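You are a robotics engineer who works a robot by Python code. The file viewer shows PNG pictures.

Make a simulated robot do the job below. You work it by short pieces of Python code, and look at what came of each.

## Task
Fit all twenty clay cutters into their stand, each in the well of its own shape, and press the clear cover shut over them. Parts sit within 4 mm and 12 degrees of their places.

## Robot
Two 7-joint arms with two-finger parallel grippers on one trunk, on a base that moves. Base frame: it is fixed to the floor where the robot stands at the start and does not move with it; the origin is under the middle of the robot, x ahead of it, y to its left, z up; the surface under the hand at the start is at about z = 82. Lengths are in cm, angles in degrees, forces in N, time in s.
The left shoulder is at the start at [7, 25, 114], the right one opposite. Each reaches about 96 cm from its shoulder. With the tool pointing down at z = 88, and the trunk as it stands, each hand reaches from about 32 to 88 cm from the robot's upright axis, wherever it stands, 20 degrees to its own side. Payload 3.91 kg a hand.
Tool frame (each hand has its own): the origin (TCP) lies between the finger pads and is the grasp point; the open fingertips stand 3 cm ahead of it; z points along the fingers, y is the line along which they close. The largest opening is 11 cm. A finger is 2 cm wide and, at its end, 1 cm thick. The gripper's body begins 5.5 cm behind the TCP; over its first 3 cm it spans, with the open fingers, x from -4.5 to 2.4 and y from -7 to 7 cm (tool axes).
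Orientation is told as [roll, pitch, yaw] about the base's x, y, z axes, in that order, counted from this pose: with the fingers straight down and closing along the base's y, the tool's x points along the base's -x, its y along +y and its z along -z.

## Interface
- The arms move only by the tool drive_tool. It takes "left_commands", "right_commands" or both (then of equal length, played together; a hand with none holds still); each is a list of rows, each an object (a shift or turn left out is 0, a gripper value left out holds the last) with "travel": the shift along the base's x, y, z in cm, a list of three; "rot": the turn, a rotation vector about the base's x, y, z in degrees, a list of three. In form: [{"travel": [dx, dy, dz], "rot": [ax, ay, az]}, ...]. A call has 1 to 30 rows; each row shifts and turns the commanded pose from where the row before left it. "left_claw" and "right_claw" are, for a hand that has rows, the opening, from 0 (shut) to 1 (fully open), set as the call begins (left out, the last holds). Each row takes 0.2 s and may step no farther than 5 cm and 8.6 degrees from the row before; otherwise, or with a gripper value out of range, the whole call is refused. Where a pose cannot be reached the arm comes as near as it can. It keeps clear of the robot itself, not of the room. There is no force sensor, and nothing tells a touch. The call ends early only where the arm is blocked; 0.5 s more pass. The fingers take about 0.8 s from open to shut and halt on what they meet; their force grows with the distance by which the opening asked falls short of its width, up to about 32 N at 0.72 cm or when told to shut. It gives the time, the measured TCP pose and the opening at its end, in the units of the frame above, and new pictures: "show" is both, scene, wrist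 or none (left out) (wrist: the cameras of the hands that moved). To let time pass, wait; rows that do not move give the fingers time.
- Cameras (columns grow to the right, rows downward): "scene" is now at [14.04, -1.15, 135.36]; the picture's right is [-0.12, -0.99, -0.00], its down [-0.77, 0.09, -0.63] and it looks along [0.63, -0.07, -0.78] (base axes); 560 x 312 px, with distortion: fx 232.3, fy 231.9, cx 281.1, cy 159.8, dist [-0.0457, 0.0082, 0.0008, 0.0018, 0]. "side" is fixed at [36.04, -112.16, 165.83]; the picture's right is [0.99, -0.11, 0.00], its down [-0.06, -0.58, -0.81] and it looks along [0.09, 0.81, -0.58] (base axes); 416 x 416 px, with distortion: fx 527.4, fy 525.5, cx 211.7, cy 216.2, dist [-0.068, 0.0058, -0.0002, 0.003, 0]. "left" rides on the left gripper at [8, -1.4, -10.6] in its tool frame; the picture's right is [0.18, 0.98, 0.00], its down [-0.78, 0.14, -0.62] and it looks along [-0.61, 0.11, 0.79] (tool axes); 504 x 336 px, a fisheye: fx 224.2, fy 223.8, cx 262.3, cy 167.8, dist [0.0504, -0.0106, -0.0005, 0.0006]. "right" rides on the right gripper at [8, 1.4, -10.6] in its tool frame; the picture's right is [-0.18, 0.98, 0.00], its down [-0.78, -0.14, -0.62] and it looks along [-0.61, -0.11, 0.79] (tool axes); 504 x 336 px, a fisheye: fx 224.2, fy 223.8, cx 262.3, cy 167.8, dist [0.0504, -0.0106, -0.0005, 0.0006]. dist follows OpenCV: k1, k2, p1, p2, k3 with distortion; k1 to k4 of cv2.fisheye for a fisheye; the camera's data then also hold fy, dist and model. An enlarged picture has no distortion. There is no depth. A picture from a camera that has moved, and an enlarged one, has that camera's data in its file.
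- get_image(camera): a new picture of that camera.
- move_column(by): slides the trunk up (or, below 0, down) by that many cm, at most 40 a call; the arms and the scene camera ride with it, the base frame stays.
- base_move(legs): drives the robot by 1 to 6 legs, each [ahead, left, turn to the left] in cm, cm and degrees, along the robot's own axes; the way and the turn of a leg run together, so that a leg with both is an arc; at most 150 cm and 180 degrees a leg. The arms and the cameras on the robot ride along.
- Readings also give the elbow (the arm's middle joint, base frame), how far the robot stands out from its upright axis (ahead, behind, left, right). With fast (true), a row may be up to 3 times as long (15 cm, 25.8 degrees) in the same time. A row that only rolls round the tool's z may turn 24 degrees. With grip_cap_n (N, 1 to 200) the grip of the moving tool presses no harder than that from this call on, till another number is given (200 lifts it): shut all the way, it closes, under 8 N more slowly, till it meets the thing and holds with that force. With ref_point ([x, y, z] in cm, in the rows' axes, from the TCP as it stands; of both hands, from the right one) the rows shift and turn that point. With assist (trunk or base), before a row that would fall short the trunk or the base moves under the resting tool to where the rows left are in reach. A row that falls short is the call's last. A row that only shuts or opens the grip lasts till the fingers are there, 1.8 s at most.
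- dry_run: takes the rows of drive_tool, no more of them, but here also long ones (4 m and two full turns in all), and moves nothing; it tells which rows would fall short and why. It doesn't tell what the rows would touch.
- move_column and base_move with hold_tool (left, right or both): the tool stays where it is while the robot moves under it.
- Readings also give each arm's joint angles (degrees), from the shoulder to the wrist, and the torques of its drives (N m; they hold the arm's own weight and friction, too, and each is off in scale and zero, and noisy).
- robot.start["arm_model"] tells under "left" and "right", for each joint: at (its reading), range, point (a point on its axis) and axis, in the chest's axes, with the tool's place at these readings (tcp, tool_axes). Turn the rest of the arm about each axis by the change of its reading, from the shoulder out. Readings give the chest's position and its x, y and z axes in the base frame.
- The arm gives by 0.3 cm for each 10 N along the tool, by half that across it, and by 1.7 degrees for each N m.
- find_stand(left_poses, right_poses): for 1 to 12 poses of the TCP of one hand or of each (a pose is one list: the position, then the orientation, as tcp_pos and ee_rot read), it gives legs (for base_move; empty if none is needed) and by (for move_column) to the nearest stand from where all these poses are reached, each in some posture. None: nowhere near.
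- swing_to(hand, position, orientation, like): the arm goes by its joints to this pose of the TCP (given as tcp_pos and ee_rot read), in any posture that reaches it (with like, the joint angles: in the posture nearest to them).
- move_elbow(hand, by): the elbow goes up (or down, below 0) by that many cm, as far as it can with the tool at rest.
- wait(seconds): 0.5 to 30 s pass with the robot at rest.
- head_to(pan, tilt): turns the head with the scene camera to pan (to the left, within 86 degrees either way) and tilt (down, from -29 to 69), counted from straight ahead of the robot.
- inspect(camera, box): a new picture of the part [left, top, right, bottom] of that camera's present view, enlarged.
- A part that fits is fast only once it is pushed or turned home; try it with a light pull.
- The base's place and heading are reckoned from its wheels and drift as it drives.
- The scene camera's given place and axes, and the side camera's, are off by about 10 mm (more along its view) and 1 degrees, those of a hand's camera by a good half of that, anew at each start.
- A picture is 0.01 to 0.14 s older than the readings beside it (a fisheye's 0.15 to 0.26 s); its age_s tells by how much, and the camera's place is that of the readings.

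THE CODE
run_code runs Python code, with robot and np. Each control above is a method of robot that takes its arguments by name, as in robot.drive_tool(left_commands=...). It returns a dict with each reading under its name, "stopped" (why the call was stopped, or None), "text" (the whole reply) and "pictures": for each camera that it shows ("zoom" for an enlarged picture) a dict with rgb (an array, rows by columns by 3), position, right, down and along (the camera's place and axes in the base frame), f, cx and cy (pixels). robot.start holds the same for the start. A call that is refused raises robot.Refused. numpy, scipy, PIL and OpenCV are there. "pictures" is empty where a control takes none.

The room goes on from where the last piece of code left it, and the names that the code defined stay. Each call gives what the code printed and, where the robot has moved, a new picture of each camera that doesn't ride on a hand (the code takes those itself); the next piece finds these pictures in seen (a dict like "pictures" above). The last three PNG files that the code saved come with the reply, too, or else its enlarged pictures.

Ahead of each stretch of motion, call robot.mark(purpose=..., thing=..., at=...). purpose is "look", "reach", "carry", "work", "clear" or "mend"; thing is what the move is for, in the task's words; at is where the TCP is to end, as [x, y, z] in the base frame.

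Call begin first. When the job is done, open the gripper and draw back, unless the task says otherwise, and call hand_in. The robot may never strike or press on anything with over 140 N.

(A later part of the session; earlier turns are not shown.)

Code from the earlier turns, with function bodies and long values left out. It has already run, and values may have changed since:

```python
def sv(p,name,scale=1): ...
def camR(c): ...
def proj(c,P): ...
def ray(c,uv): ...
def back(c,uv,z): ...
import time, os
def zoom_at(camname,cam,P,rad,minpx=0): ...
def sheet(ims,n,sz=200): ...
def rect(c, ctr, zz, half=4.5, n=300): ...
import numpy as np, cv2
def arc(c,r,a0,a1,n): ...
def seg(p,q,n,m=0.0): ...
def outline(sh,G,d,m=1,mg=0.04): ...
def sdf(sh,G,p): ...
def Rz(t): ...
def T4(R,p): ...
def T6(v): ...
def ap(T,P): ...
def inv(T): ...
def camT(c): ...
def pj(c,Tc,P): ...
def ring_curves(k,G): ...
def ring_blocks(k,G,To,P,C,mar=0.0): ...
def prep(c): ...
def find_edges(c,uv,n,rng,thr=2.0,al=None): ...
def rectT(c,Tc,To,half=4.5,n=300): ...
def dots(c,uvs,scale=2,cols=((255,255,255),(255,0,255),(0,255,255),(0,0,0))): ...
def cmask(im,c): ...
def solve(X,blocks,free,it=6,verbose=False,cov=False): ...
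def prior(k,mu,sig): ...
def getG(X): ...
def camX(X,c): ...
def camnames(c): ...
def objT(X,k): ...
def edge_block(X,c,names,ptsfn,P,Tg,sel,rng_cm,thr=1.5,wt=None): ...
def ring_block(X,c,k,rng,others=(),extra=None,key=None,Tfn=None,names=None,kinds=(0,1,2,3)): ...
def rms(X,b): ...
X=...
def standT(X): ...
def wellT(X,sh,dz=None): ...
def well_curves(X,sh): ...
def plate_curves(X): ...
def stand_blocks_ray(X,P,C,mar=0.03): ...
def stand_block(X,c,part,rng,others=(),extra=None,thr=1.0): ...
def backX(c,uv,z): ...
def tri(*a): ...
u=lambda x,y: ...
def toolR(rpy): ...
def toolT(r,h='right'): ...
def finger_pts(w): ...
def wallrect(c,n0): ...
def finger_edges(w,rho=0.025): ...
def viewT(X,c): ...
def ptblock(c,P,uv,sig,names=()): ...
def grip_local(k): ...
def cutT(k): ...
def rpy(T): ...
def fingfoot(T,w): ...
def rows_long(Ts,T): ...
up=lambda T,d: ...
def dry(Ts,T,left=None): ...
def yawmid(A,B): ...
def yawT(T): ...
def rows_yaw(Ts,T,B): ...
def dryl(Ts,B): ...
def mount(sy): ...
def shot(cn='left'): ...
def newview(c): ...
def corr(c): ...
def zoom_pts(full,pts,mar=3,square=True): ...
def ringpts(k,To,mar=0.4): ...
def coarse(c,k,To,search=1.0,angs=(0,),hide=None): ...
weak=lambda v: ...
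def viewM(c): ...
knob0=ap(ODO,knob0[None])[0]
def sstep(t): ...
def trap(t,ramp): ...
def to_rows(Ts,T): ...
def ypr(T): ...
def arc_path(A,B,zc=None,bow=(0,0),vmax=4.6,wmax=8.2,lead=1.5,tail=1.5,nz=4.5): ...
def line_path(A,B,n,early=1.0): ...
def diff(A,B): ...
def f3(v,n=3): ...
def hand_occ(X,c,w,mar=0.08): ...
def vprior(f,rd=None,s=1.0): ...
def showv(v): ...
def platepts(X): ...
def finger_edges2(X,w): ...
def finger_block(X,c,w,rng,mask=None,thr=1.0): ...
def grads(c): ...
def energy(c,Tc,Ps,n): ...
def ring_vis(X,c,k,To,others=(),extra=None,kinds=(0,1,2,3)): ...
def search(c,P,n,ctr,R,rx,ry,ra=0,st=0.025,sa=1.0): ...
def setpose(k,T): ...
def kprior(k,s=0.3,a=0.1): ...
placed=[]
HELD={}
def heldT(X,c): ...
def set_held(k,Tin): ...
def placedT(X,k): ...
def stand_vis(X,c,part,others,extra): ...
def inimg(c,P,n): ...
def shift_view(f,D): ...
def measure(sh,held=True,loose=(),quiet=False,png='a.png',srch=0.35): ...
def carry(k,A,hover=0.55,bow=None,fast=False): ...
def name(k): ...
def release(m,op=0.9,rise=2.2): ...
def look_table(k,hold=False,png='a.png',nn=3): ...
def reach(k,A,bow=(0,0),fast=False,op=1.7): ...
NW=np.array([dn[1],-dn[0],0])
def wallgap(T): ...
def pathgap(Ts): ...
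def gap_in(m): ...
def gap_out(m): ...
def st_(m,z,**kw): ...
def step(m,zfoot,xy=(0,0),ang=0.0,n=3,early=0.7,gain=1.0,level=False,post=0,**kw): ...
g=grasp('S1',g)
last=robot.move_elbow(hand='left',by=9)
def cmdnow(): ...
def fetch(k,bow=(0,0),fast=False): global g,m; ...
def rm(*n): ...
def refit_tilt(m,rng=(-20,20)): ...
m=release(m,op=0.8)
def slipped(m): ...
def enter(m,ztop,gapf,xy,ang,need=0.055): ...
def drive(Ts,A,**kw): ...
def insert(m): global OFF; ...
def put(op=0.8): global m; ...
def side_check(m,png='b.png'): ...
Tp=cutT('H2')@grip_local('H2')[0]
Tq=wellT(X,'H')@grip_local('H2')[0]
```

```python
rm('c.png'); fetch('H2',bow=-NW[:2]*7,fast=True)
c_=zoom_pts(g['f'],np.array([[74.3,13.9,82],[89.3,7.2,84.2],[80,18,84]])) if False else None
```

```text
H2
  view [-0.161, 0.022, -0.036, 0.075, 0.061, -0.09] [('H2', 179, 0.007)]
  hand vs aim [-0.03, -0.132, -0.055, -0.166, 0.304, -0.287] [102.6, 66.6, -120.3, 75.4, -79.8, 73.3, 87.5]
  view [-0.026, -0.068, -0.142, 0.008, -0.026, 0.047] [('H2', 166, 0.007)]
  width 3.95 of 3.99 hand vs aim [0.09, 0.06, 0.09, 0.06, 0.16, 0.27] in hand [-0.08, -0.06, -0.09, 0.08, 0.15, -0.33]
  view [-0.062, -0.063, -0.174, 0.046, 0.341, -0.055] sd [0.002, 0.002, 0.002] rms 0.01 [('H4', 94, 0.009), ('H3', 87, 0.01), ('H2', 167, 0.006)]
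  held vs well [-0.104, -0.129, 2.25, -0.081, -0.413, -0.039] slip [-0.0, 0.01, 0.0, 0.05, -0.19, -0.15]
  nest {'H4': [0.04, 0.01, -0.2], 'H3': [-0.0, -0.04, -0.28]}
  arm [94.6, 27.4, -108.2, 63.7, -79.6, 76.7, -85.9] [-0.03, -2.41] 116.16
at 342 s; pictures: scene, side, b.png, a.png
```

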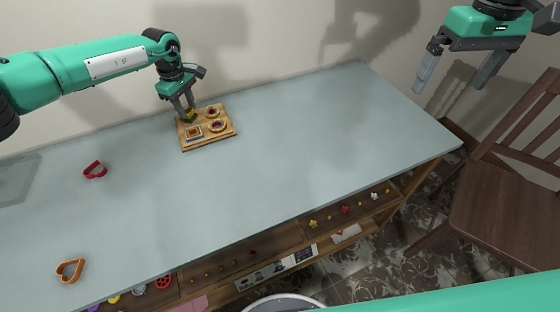

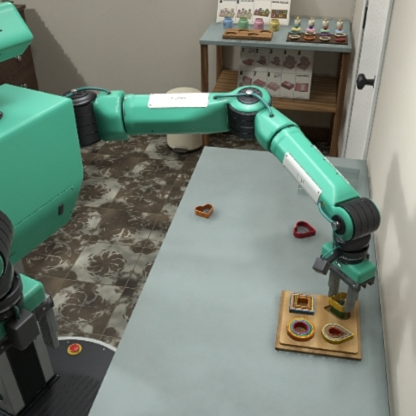

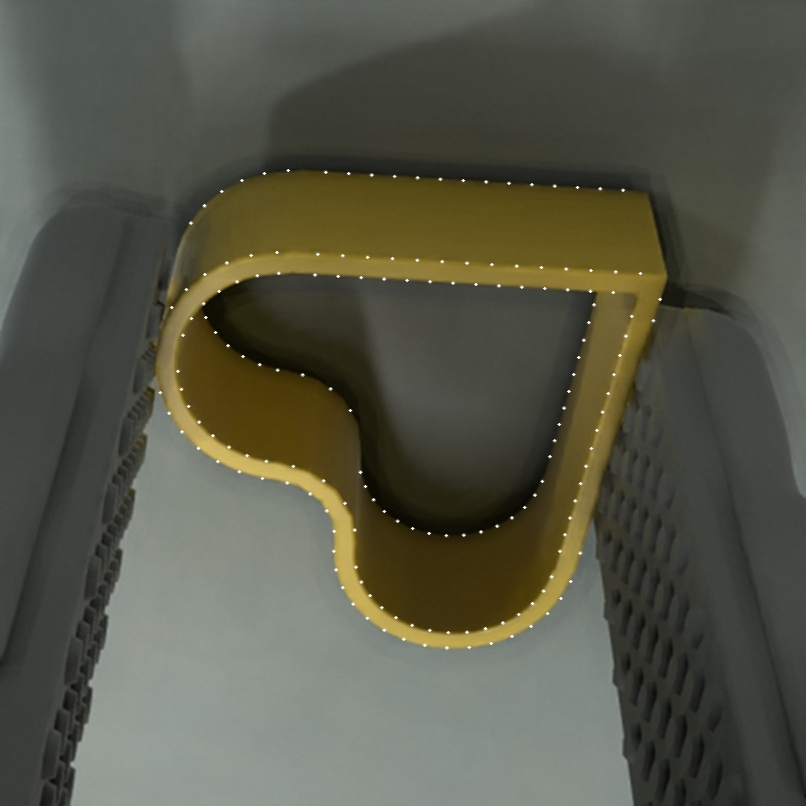

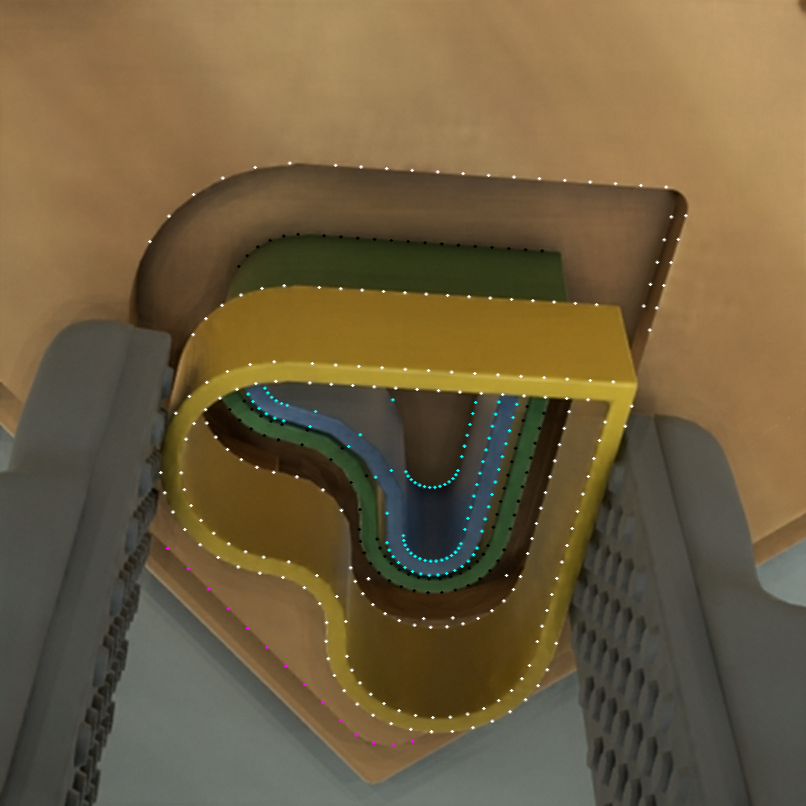

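```python
def enter(m,ztop,gapf,xy,ang,need=0.055):
    top=ztop>1; hov=m['e'][2]-(ztop+0.6); ztop+=0.02
    if m['e'][2]>ztop+0.3: m=step(m,ztop+0.2+(0.45*hov if top else 0),xy=xy,ang=ang,n=4,post=3,gain=0.5,early=0.8)
    for tr in range(3):
        for i in range(5):
            print('  gap',round(gapf(m),3))
            if gapf(m)>=need-0.004*i and m['e'][2]<ztop+0.36: break
            m=step(m,min(max(m['e'][2]-0.04,ztop+0.12),ztop+0.18),xy=xy,ang=ang,n=2,post=3,gain=0.55,early=1)
        else:
            if gapf(m)<0.03: raise RuntimeError('not lined up')
        zt_=ztop-0.24
        m=step(m,zt_,xy=xy,ang=ang,n=2,post=2,gain=0.3,early=0.5)
        if slipped(m): raise RuntimeError('slipped')
        if m['e'][2]<ztop-0.08: return m
        print('  CAUGHT on the rim; lifting off')
        robot.mark(purpose='mend',thing=name(HELD['k']),at=f3(m['T'][:3,3],1))
        m=step(m,m['e'][2]+(ztop+0.16-zt_),xy=xy,ang=ang,n=2,post=3,gain=0.0)
        robot.mark(purpose='carry',thing=name(HELD['k']),at=f3((wellT(X,HELD['k'][0])@inv(HELD['T']))[:3,3],1))
    raise RuntimeError('did not enter')
rm('b.png'); put(); os.rename('a.png','d.png'); fetch('H1'); rm('c.png')
```

```text
e [-0.01, 0.02, 1.7, -0.09, -0.4, -0.55] rms 0.01 asked [0.05, 0.05, -0.43, -0.08] miss [0.05, 0.11, -0.12, -0.41]
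  gap 0.06
  e [0.06, 0.08, 1.41, -0.06, -0.33, -0.49] rms 0.01 asked [0.0, -0.02, -0.36, 0.06] miss [0.06, 0.07, 0.06, -0.05]
  e [0.08, -0.07, 0.02, 0.0, -0.42, -0.0] rms 0.008 asked [-0.04, -0.06, -1.45, 0.24] miss [0.06, -0.09, 0.06, 0.27]
  view [-0.202, 0.012, -0.081, -0.008, 0.219, -0.014] sd [0.002, 0.002, 0.002] rms 0.009 [('H4', 150, 0.007), ('H3', 126, 0.008), ('H2', 146, 0.007)]
  nest {'H4': [0.04, 0.01, -0.23], 'H3': [0.01, -0.01, -0.27], 'H2': [0.08, -0.07, -0.04]}
H1
  view [-0.27, -0.024, -0.203, -0.013, 0.097, -0.055] [('H1', 180, 0.006)]
  hand vs aim [-0.092, -0.101, -0.11, 0.062, 0.222, -0.197] [107.4, 104.0, -119.4, 138.7, -102.1, 85.1, 36.8]
  view [-0.119, -0.071, -0.115, -0.08, -0.03, 0.005] [('H1', 169, 0.007)]
  width 4.58 of 4.59 hand vs aim [0.12, 0.03, -0.0, 0.12, -0.04, 0.21] in hand [0.06, 0.06, 0.0, 0.07, 0.1, -0.29]
  view [-0.148, 0.009, -0.132, 0.128, 0.317, 0.134] sd [0.002, 0.002, 0.002] rms 0.01 [('H4', 110, 0.009), ('H3', 79, 0.01), ('H2', 95, 0.01), ('H1', 170, 0.007)]
  held vs well [0.069, -0.158, 2.007, 0.048, -0.056, 0.14] slip [-0.0, -0.0, -0.0, 0.02, -0.07, -0.1]
  nest {'H4': [0.04, 0.01, -0.22], 'H3': [0.01, -0.01, -0.27], 'H2': [0.08, -0.07, -0.05]}
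  arm [94.1, 26.7, -108.4, 62.6, -79.3, 76.7, -86.3] [-0.45, -2.07] 116.12
at 361 s; pictures: scene, side, d.png, b.png, a.png
```

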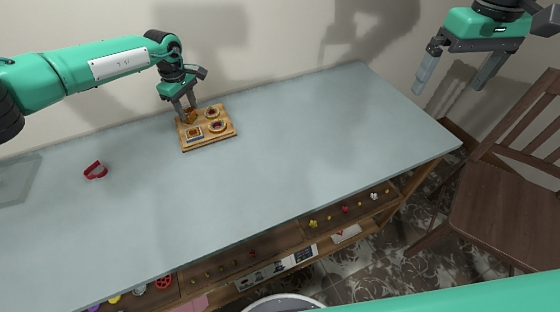

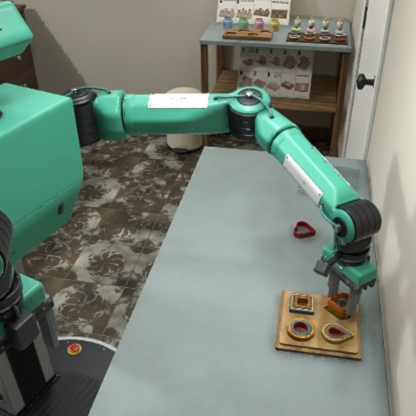

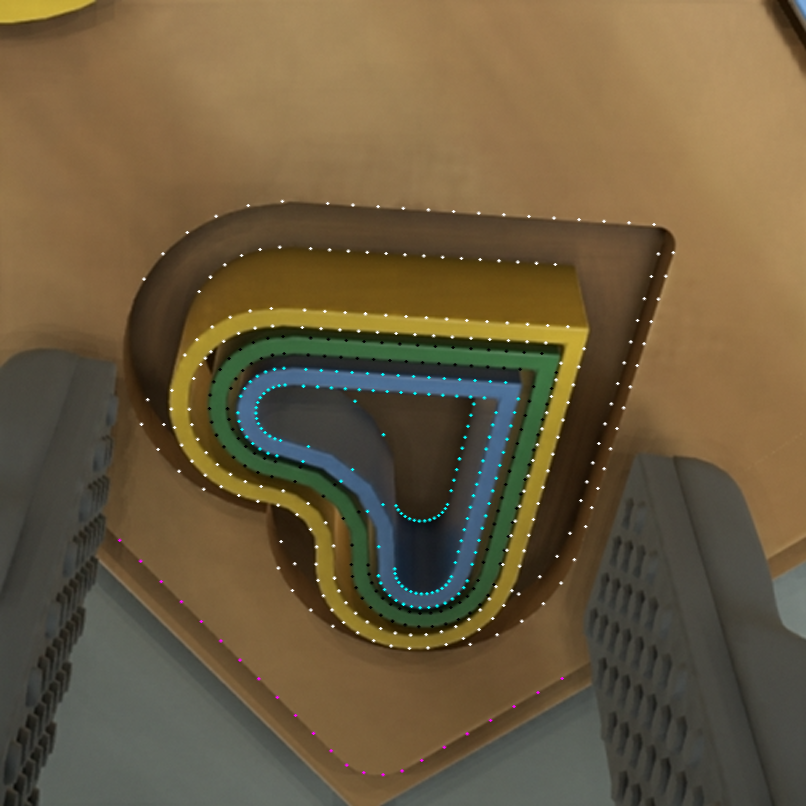

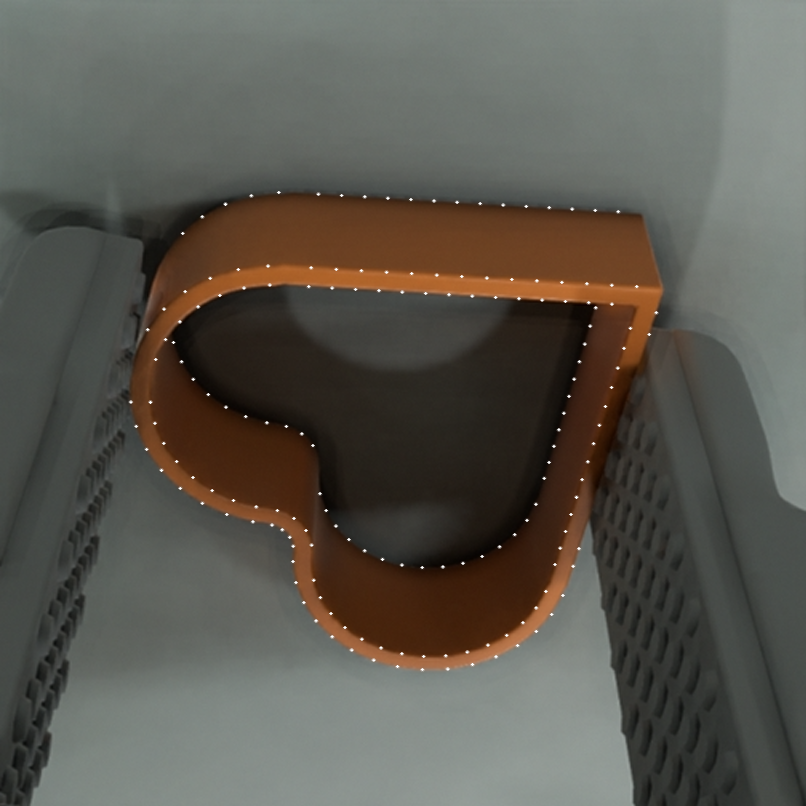

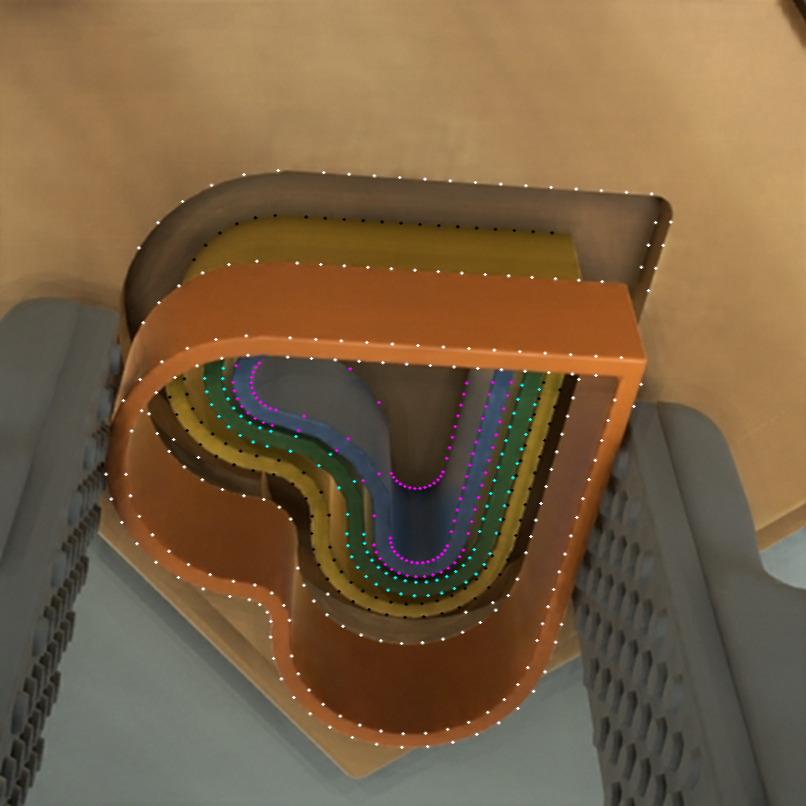

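```python
rm('b.png'); put(); os.rename('a.png','d.png'); fetch('H0',bow=-NW[:2]*3,fast=True); rm('c.png')
```

```text
e [0.01, 0.07, 1.79, 0.05, -0.09, 0.15] rms 0.011 asked [0.0, 0.04, -0.29, -0.07] miss [-0.07, 0.18, 0.07, 0.07]
  gap -0.036
  e [0.0, 0.03, 1.8, 0.07, -0.09, -0.4] rms 0.009 asked [0.04, -0.08, -0.04, -0.08] miss [-0.05, 0.04, 0.06, -0.43]
  gap -0.009
  e [0.15, -0.12, 1.72, 0.1, -0.05, -0.34] rms 0.012 asked [0.04, -0.05, -0.04, 0.13] miss [0.11, -0.09, -0.04, -0.12]
  gap 0.019
  e [0.1, -0.12, 1.82, 0.13, 0.04, 0.16] rms 0.011 asked [-0.04, 0.03, -0.01, 0.11] miss [-0.01, -0.03, 0.12, 0.39]
  gap 0.059
  e [0.01, -0.09, 1.2, 0.16, -0.04, 0.1] rms 0.011 asked [-0.01, 0.02, -0.48, -0.04] miss [-0.08, 0.02, -0.15, 0.04]
  e [-0.01, -0.02, 0.05, 0.21, -0.02, 0.18] rms 0.008 asked [-0.01, 0.06, -1.24, -0.05] miss [-0.01, 0.01, 0.09, 0.04]
  view [-0.139, -0.014, -0.329, 0.109, 0.109, 0.121] sd [0.002, 0.002, 0.002] rms 0.008 [('H4', 150, 0.006), ('H3', 127, 0.007), ('H2', 125, 0.005), ('H1', 144, 0.006)]
  nest {'H4': [0.04, 0.01, -0.26], 'H3': [0.01, -0.02, -0.28], 'H2': [0.06, -0.06, 0.12], 'H1': [0.01, -0.0, 0.19]}
H0
  view [-0.23, -0.084, -0.238, -0.126, 0.137, 0.076] [('H0', 183, 0.01)]
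  hand vs aim [0.008, 0.125, 0.143, 0.168, 0.236, -0.233] [106.8, 66.6, -122.5, 93.1, -84.1, 72.8, 71.0]
  view [-0.059, -0.007, -0.187, 0.098, 0.257, 0.012] [('H0', 172, 0.009)]
  width 5.14 of 5.19 hand vs aim [0.1, 0.04, 0.02, -0.01, 0.28, -0.03] in hand [0.02, 0.02, -0.02, -0.14, 0.24, -0.28]
  view [-0.037, 0.013, -0.152, 0.095, 0.227, 0.074] sd [0.002, 0.002, 0.002] rms 0.009 [('H4', 117, 0.01), ('H3', 79, 0.012), ('H2', 75, 0.008), ('H1', 105, 0.009), ('H0', 172, 0.009)]
  held vs well [-0.033, 0.074, 2.332, -0.111, -0.03, -0.04] slip [-0.0, -0.01, -0.0, -0.08, 0.08, 0.04]
  nest {'H4': [0.04, 0.01, -0.28], 'H3': [0.01, -0.02, -0.36], 'H2': [0.06, -0.07, 0.09], 'H1': [0.01, -0.0, 0.16]}
  arm [93.8, 27.3, -107.5, 63.3, -80.4, 77.1, -86.3] [1.29, -2.59] 116.07
at 383 s; pictures: scene, side, d.png, b.png, a.png
```

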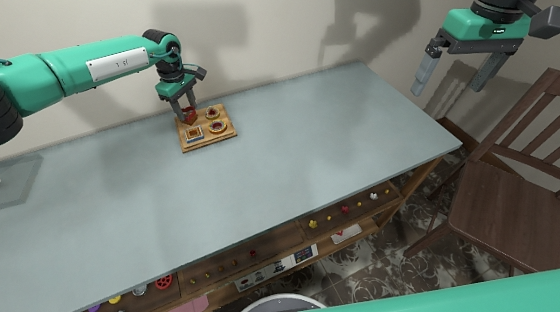

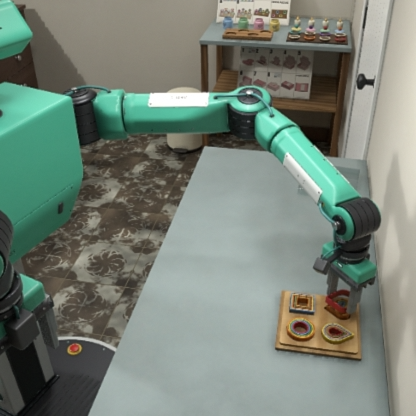

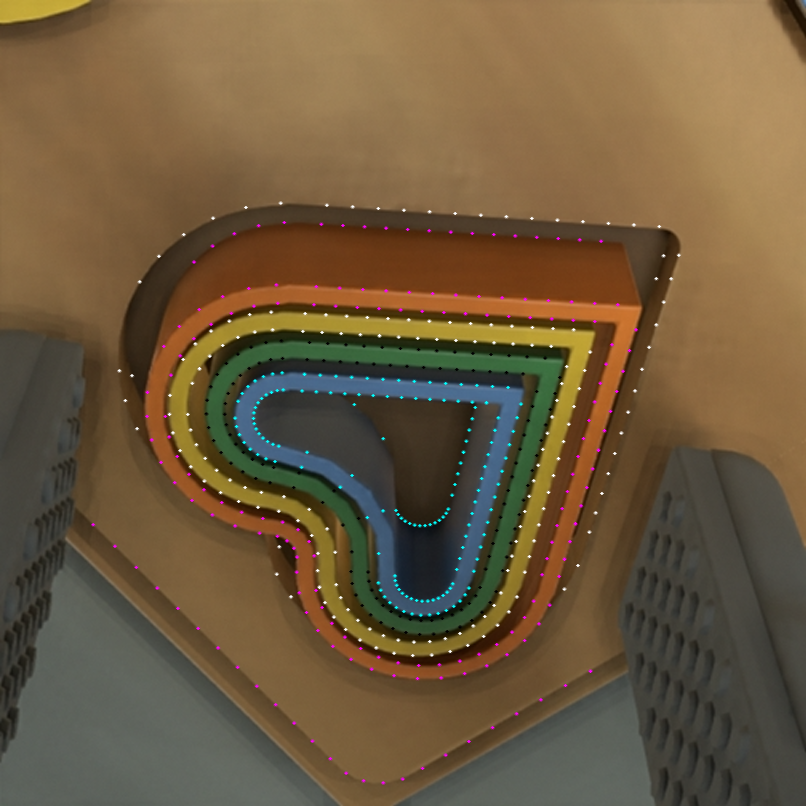

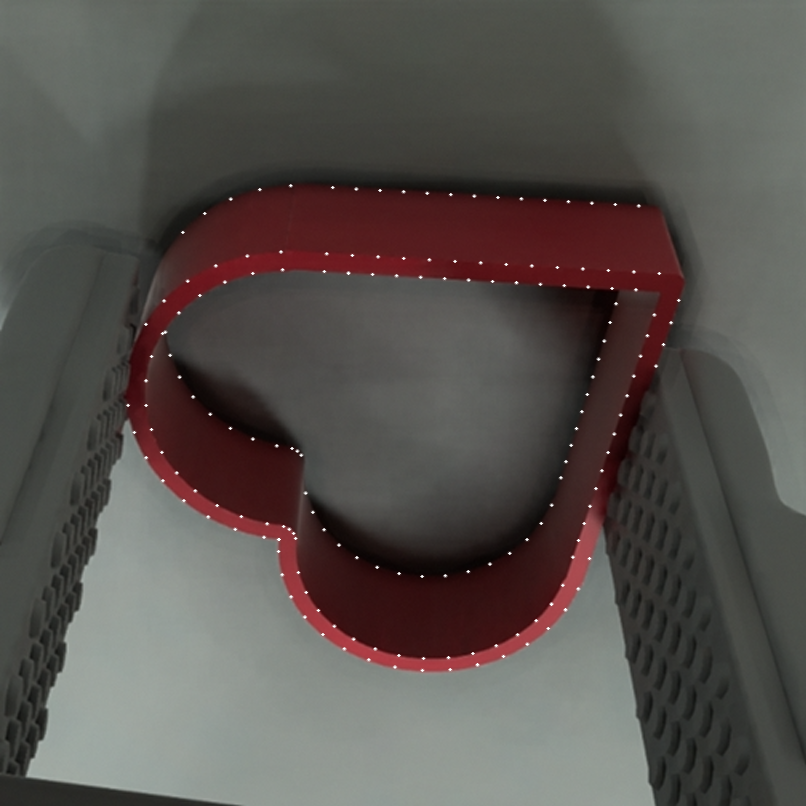

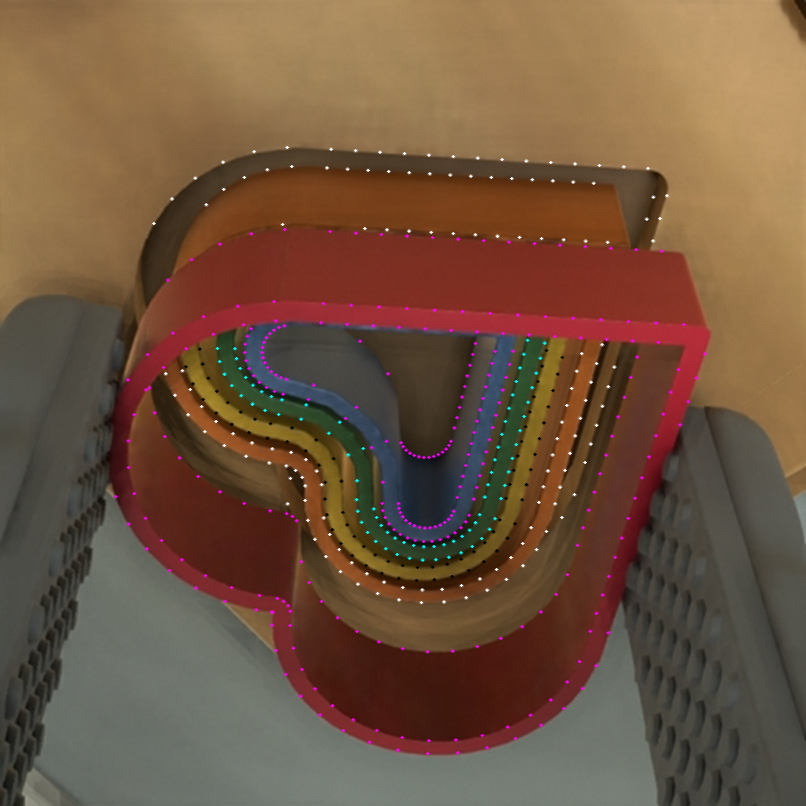

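```python
rm('b.png','d.png'); put(0.7); rm('c.png')
fs=shot('side'); cs=zoom_pts(fs,platepts(X)); sv(cs,'b.png',2.5)
fs=shot('scene'); cs=zoom_pts(fs,platepts(X)); sv(cs,'c.png',2)
```

```text
e [0.11, -0.06, 1.78, -0.05, -0.02, -0.05] rms 0.011 asked [0.02, -0.04, -0.47, 0.07] miss [0.12, -0.1, -0.08, -0.09]
  gap 0.007
  e [0.0, -0.03, 1.83, -0.0, 0.09, -0.02] rms 0.01 asked [-0.06, 0.03, -0.04, 0.08] miss [-0.05, -0.0, 0.09, -0.07]
  gap 0.088
  e [-0.0, 0.02, 1.17, 0.08, -0.14, -0.06] rms 0.01 asked [0.0, 0.01, -0.48, 0.04] miss [-0.02, 0.04, -0.18, -0.06]
  e [0.01, 0.01, 0.98, 0.05, -0.17, -0.06] rms 0.01 asked [0.0, -0.01, -0.36, 0.02] miss [0.01, 0.0, 0.17, -0.0]
  gap 0.105
  e [-0.04, 0.06, 0.73, 0.09, -0.24, -0.07] rms 0.013 asked [-0.0, -0.0, -0.2, 0.02] miss [-0.04, 0.05, -0.06, -0.02]
  gap 0.043
  e [-0.04, 0.05, 0.73, 0.1, -0.21, -0.08] rms 0.011 asked [0.02, -0.03, 0.0, 0.03] miss [-0.03, 0.02, 0.0, -0.03]
  gap 0.049
  e [-0.05, -0.05, 0.27, 0.18, -0.18, -0.06] rms 0.01 asked [0.01, -0.02, -0.36, 0.02] miss [-0.02, -0.09, -0.1, -0.02]
  e [0.1, -0.02, 0.03, 0.1, -0.11, -0.05] rms 0.009 asked [0.03, 0.04, -0.27, 0.03] miss [0.12, 0.0, 0.03, -0.02]
  view [-0.065, 0.073, -0.4, 0.091, 0.235, 0.04] sd [0.002, 0.002, 0.002] rms 0.009 [('H4', 151, 0.006), ('H3', 125, 0.008), ('H2', 126, 0.005), ('H1', 125, 0.006), ('H0', 127, 0.011)]
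  nest {'H4': [0.04, 0.01, -0.25], 'H3': [0.01, -0.01, -0.28], 'H2': [0.06, -0.06, 0.12], 'H1': [0.01, 0.0, 0.21], 'H0': [0.1, -0.01, -0.07]}
at 394 s; pictures: scene, side, a.png, b.png, c.png
```

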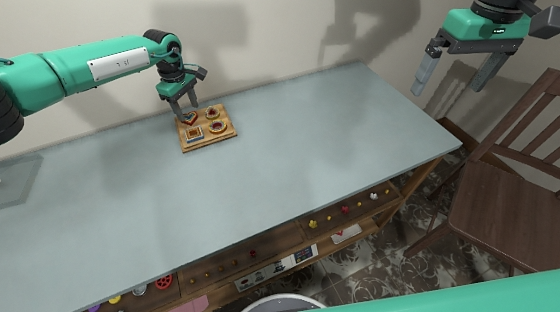

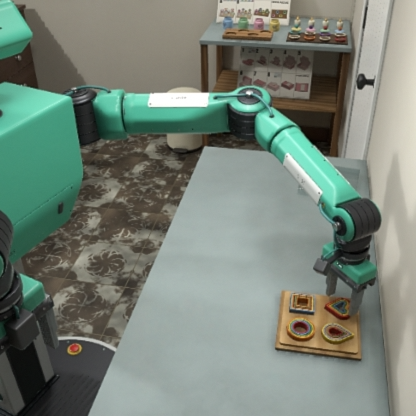

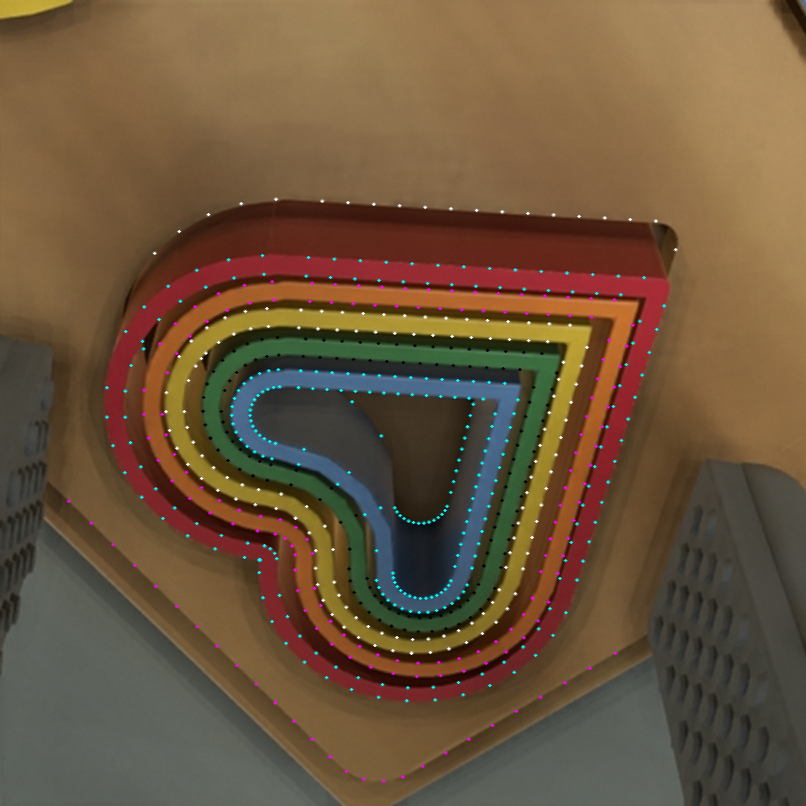

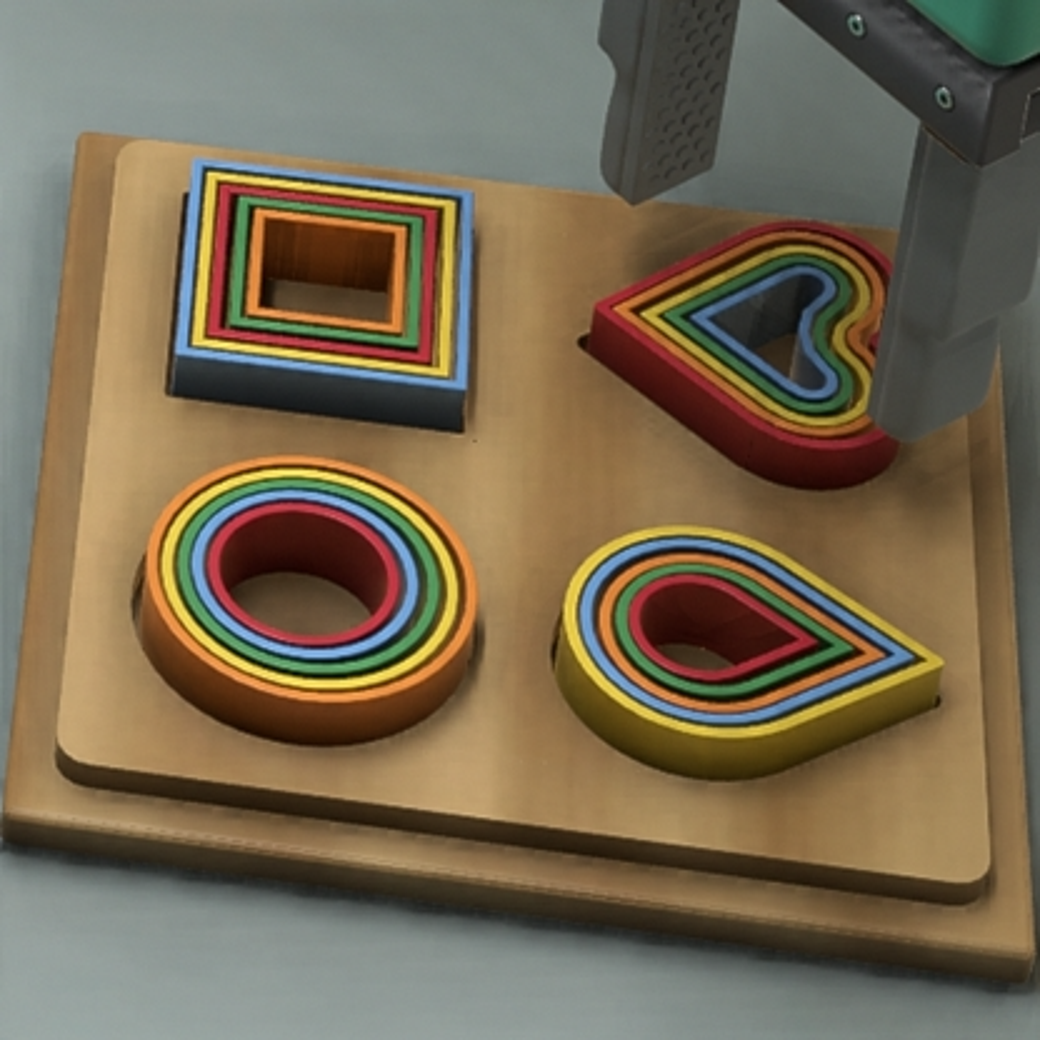

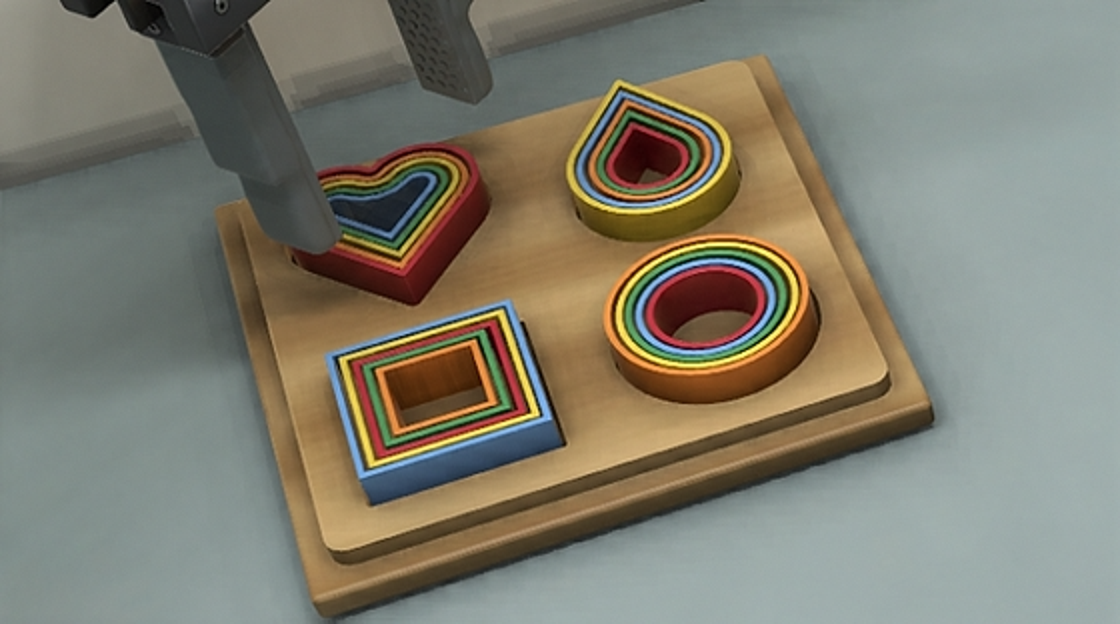

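```python
rm('b.png','c.png')
zt=X['zt'][0]; print(knob0,zt)
Tk=T4(toolR([0,0,12]),[knob0[0],knob0[1],zt+2.1+0.2+3]); B=up(Tk,2.9); A=cmdnow()
Ts=arc_path(A,B,zt+11.0,-NW[:2]*1.0,lead=0.7); print(len(Ts),pathgap(Ts))
robot.mark(purpose='reach',thing='clear cover',at=f3(Tk[:3,3],1))
drive(Ts,A,claw=4.8,post=3); print(last['left_joint angles'],last['left_elbow'])
f=shot(); v=newview(f); pv=vprior(f,s=1.5); sv(f,'a.png',2)
def enh(im,gain=4):
    a=im.astype(np.float32); b=cv2.GaussianBlur(a,(0,0),12); return np.clip(b+(cv2.GaussianBlur(a,(0,0),0.8)-b)*gain,0,255).astype(np.uint8)
X['lid']=np.array([knob0[0],knob0[1],np.radians(-24.1)])
Lc=lambda a,b,z_:ap(objT(X,'lid'),np.array([[x,y,zz] for x in a for y in b for zz in z_],float))
fs=shot('side'); cs=zoom_pts(fs,Lc((-8.6,8.6),(-8.6,8.6),(0,4.5))); sv(enh(cs['rgb']),'b.png',2.5)
c1=zoom_pts(f,Lc((-8.6,-5),(-8.6,8.6),(0,2.2))); sv(enh(c1['rgb']),'c.png',2)
```

```text
[85.29214968 18.0690595  86.35283841] 81.89668884487897
18 [1.3, 1.4]
[99.5, 72.0, -112.5, 57.5, -80.4, 80.1, -149.0] [49.69, 28.02, 115.56]
at 399 s; pictures: scene, side, a.png, b.png, c.png
```

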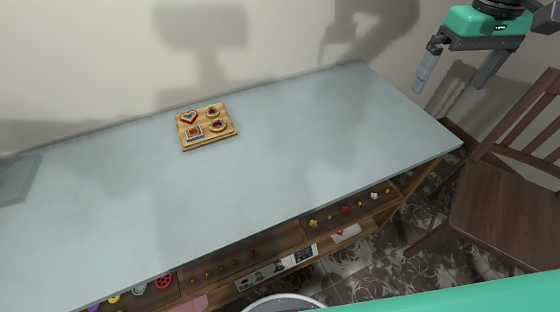

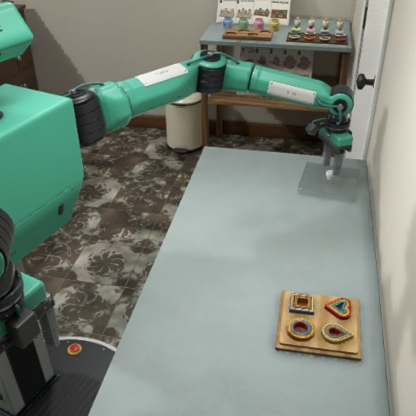

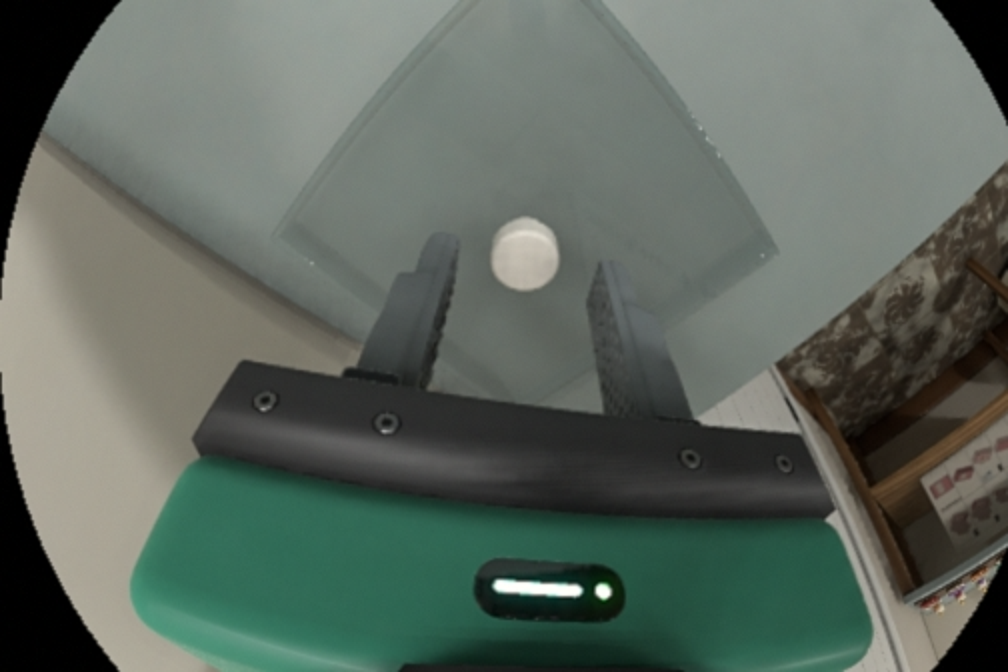

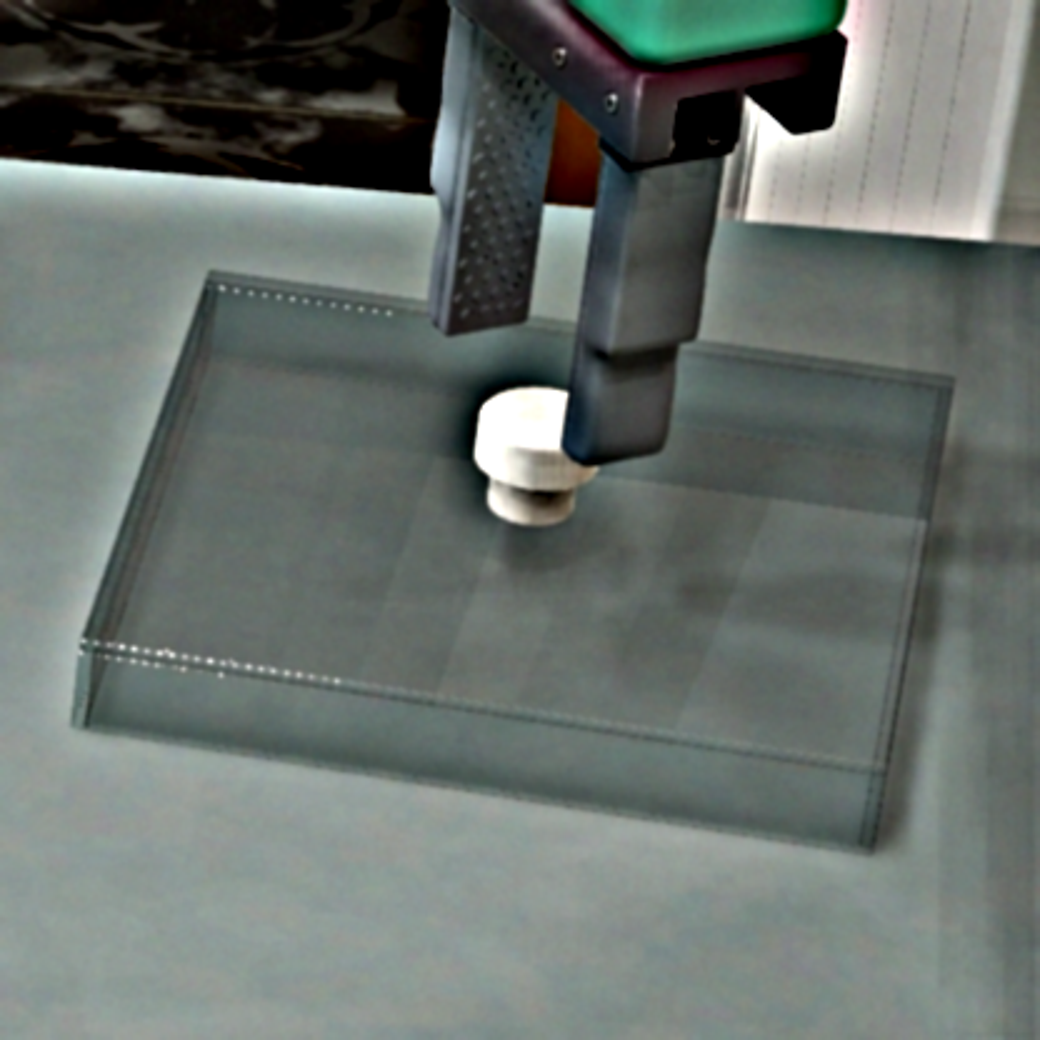

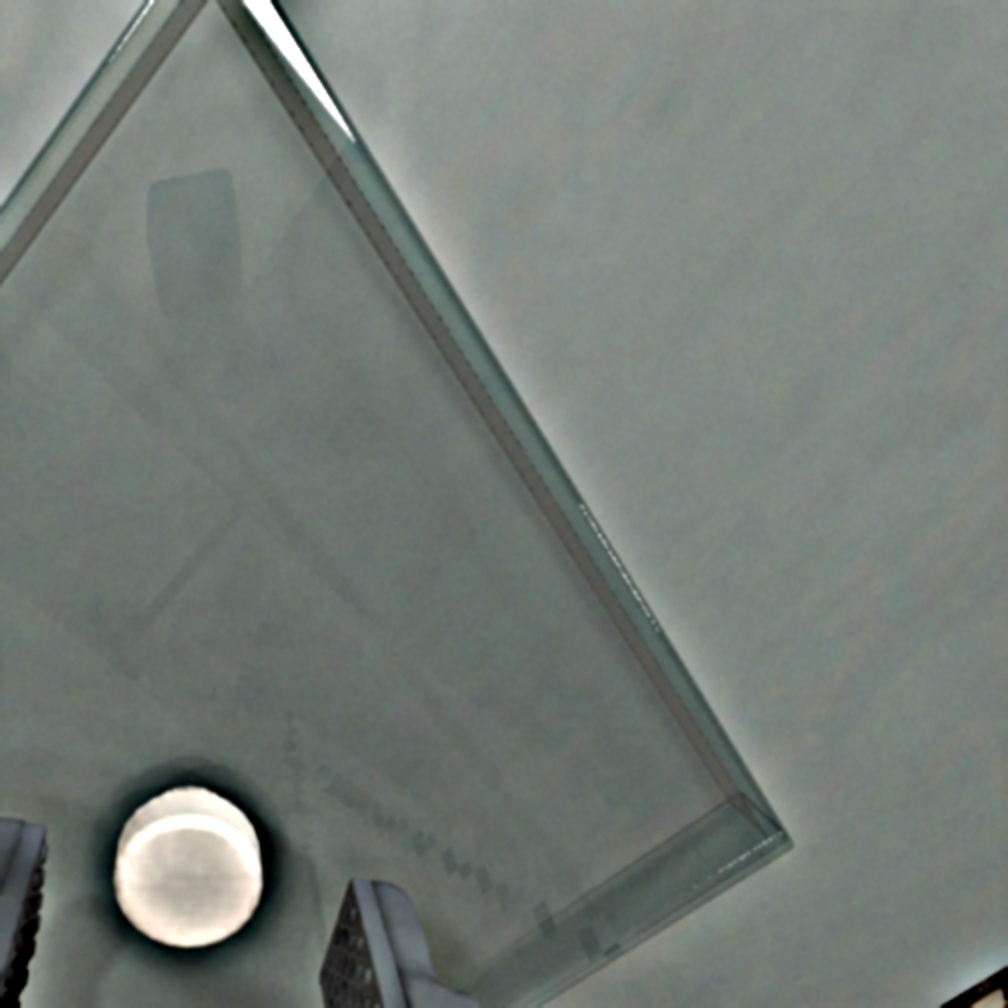

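```python
def check_nests(png='a.png',thr_r=0.06):
    views=[]
    for cn in('side','scene'):
        fs=shot(cn); v=newview(fs); fs['tcp']=standT(X)[:3,3].copy(); Z={s:zoom_pts(fs,ringpts(s+'0',wellT(X,s),1.6)) for s in 'SCHD'}; Z['P']=zoom_pts(fs,platepts(X))
        pl=[(j,placedT(X,j)) for j in placed]; no=lambda P,C:np.zeros(len(P),bool)
        c=Z['P']; L=[stand_vis(X,c,'P',pl,no)]+[ring_vis(X,c,s+'0',placedT(X,s+'0'),kinds=(0,)) for s in 'SCHD']+[ring_vis(X,c,s+'4',placedT(X,s+'4'),kinds=(1,)) for s in 'SCHD']
        Dm,b,riv=search(c,np.vstack([l[0] for l in L]),np.vstack([l[1] for l in L]),fs['tcp'],np.eye(3),1.2,1.2,0,0.05); shift_view(fs,Dm)
        pv_=prior(v,X[v],[.2,.2,.2,.004,.004,.004])
        for rng in(0.12,0.08,0.06):
            B=[b for b in [stand_block(X,cc,p,rng,pl) for p in 'SCHDP' for cc in Z.values()] if b]; solve(X,B+[pv_],[v],it=4)
        views.append(Z); print(cn,showv(v))
    out={}
    for j in placed:
        X['q']=np.zeros(6); T0_=placedT(X,j); Tf=lambda X:T0_@T6(X['q']); oth=[(i,placedT(X,i)) for i in placed if i!=j]
        for rng in(thr_r,0.05):
            B=[ring_block(X,Z[j[0]],j,rng,oth,lambda P,C:stand_blocks_ray(X,P,C),Tfn=Tf,names=['q'],kinds=(0,1)) for Z in views]; B=[b for b in B if b]
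            solve(X,B+[prior('q',np.zeros(6),[.1,.1,.2,.03,.03,1e-5 if j[0]=='C' else .03])],['q'],it=4)
        e=diff(np.eye(4),inv(wellT(X,j[0]))@Tf(X)); out[j]=e; print(j,f3(e,2),round(max(rms(X,b) for b in B),3))
    if png: sv(sheet([views[0][s]['rgb'] for s in 'SHCD'],2,600),png)
    return out
res=check_nests()
src11=r'''
# lg: half x, half y, height, wall, knob radius, knob head bottom, knob top, neck radius
def lid_curves(X,n=24):
    a,b,H,tw,R,z0,z1,rn=X['lg']; out=[]
    for kind,(d,zz) in enumerate([(0,H),(0,0),(tw,0)]):
        c=[(a-d,-b+d),(a-d,b-d),(-a+d,b-d),(-a+d,-b+d)]
        for i in range(4):
            P,N=seg(c[i],c[(i+1)%4],n,0.04); out.append((np.c_[P,np.full(n,zz)],N,np.full(n,kind)))
    for kind,(r,zz) in((3,(R,z1)),(4,(R,z0)),(5,(rn,H))):
        P,N=arc((0,0),r,0,2*np.pi,48); out.append((np.c_[P,np.full(48,zz)],N,np.full(48,kind)))
    P=np.vstack([o[0] for o in out]); N=np.vstack([o[1] for o in out]); z_=np.zeros(len(P))
    return P,np.c_[-N[:,1],N[:,0],z_],np.c_[N,z_],np.concatenate([o[2] for o in out])
def lid_block(X,c,Tfn,names,rng,extra=None,kinds=(0,1,3,4,5),thr=0.5):
    T=Tfn(X); P0,Tg,N,kind=lid_curves(X); P=ap(T,P0); Tg=Tg@T[:3,:3].T; N=N@T[:3,:3].T
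    C=camX(X,c)[:3,3]; v=C-P; v/=np.linalg.norm(v,axis=1)[:,None]; fc=(N*v).sum(1)
    sel=((kind==0)&(fc<-0.02))|((kind==1)&(fc>0.05))|((kind==2)&(fc<-0.02))|((kind==3)&(fc<-0.05))|((kind==4)&(fc>0.05))
    cl=ap(inv(T),C[None])[0]; t=(X['lg'][5]-P0[:,2])/(cl[2]-P0[:,2]); q=P0+t[:,None]*(cl-P0)
    sel|=(kind==5)&(fc>0.1)&(np.hypot(q[:,0],q[:,1])>X['lg'][4]+0.15)
    sel&=np.isin(kind,kinds)
    if extra is not None: sel&=~extra(P,C)
    b=edge_block(X,c,names+['lg'],lambda X:ap(Tfn(X),lid_curves(X)[0]),P,Tg,sel,rng,thr)
    if b: b[1].kind=kind[b[1].I]; b[1].k='lid'
    return b
def lid_zooms(f,T):
    q=lambda a,b,z_:ap(T,np.array([[x,y,zz] for x in a for y in b for zz in z_],float))
    Z=[zoom_pts(f,q((-1.8,1.8),(-1.8,1.8),(2,4.5)))]
    for a,b in(((-8.6,-7.5),(-8.6,0)),((-8.6,-7.5),(0,8.6)),((-8.6,0),(-8.6,-7.5)),((0,8.6),(-8.6,-7.5)),((-8.6,-2),(7.5,8.6)),((7.5,8.6),(-8.6,-2))):
        Z.append(zoom_pts(f,q(a,b,(0,2.2))))
    return [z for z in Z if z is not None]
'''
open('vis11.py','w').write(src11); exec(src11)
X['lg']=np.array([8.19,8.19,2.1,0.27,1.3,3.3,4.42,0.92]); lgp=prior('lg',X['lg'],[.1,.1,.15,.1,.1,.3,.2,.1])
W=last['left_grip_width']+0.06; Zh=lid_zooms(f,objT(X,'lid')); cs2=zoom_pts(fs,Lc((-8.6,0),(-8.6,8.6),(0,4.5))); cs3=zoom_pts(fs,Lc((0,8.6),(-8.6,8.6),(0,4.5)))
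Tl_=lambda X:objT(X,'lid')
for rng in(0.3,0.2,0.14,0.1,0.08):
    oc=hand_occ(X,f,W,0.3)
    BL=[lid_block(X,c,Tl_,['lid'],rng,oc) for c in Zh+[cs,cs2,cs3]]; BL=[b for b in BL if b]
    sd=solve(X,BL+[pv,lgp],['lid','lg',f['view']],it=6,cov=True)
    print(f3(X['lid'][:2]),round(np.degrees(X['lid'][2]),2),f3(X['lg']),showv(f['view']),f3([rms(X,b) for b in BL]))
sv(sheet([dots(dict(rgb=enh(b[1].c['rgb'],2.5)),[b[1].uv],1,[(255,0,0)]) for b in BL],4,450),'b.png'); rm('c.png')
```

```text
side [-0.005, 0.019, -0.003, -0.041, 0.034, -0.009]
scene [-0.041, 0.017, 0.05, 0.004, -0.021, 0.005]
S4 [0.01, 0.04, 0.01, -0.01, 0.11, 0.1] 0.004
S3 [0.01, 0.03, 0.01, -0.08, -0.11, 0.22] 0.005
S2 [-0.07, -0.02, 0.01, -0.03, 0.37, 0.17] 0.015
S1 [-0.02, -0.02, 0.01, -0.08, -0.02, 0.05] 0.005
S0 [0.01, 0.01, 0.0, -0.03, -0.09, 0.09] 0.005
C4 [-0.06, 0.09, 0.01, 0.07, 0.13, 0.0] 0.004
C3 [-0.04, 0.09, 0.01, -0.0, 0.02, 0.0] 0.005
C2 [0.02, 0.06, 0.01, 0.06, 0.19, 0.0] 0.008
C1 [0.05, 0.02, 0.01, 0.06, 0.03, -0.0] 0.004
C0 [0.08, 0.03, 0.0, 0.04, -0.08, -0.0] 0.005
D4 [-0.1, 0.05, 0.01, -0.1, -0.1, -0.06] 0.006
D3 [-0.02, 0.01, 0.01, -0.29, -0.08, -0.2] 0.005
D2 [0.0, -0.06, 0.01, -0.01, -0.12, -0.12] 0.008
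D1 [-0.02, -0.01, 0.01, 0.09, -0.06, -0.12] 0.007
D0 [0.01, -0.02, 0.02, -0.04, -0.12, -0.54] 0.012
H4 [0.03, -0.01, 0.0, 0.03, 0.18, -0.13] 0.006
H3 [0.01, -0.04, 0.0, -0.06, -0.26, -0.24] 0.009
H2 [0.05, -0.07, 0.0, 0.01, 0.05, 0.21] 0.006
H1 [0.01, -0.02, 0.01, 0.05, -0.01, 0.24] 0.011
H0 [0.09, -0.03, 0.02, 0.15, 0.06, 0.02] 0.014
[85.359, 18.118] -24.04 [8.214, 8.205, 2.196, 0.27, 1.275, 3.304, 4.352, 0.859] [-0.152, 0.018, -0.011, 0.027, 0.008, 0.028] [0.024, 0.001, 0.002, 0.001, 0.001, 0.07, 0.162, 0.011, 0.006, 0.006]
[85.36, 18.122] -24.05 [8.211, 8.209, 2.209, 0.27, 1.273, 3.306, 4.327, 0.884] [-0.158, 0.016, -0.061, -0.002, 0.034, 0.024] [0.004, 0.0, 0.002, 0.001, 0.001, 0.001, 0.002, 0.011, 0.006, 0.008]
[85.359, 18.122] -24.05 [8.211, 8.209, 2.208, 0.27, 1.273, 3.307, 4.327, 0.884] [-0.162, 0.015, -0.061, 0.006, 0.013, 0.023] [0.003, 0.001, 0.002, 0.001, 0.001, 0.001, 0.001, 0.01, 0.008, 0.008]
[85.359, 18.122] -24.04 [8.211, 8.209, 2.208, 0.27, 1.273, 3.307, 4.326, 0.884] [-0.162, 0.015, -0.061, 0.01, 0.006, 0.027] [0.004, 0.001, 0.002, 0.001, 0.001, 0.002, 0.002, 0.009, 0.006, 0.007]
[85.358, 18.123] -24.04 [8.211, 8.209, 2.207, 0.27, 1.273, 3.308, 4.324, 0.883] [-0.164, 0.014, -0.062, 0.015, -0.005, 0.025] [0.003, 0.002, 0.002, 0.001, 0.002, 0.002, 0.001, 0.009, 0.007, 0.008]
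at 399 s; pictures: a.png, b.png
```

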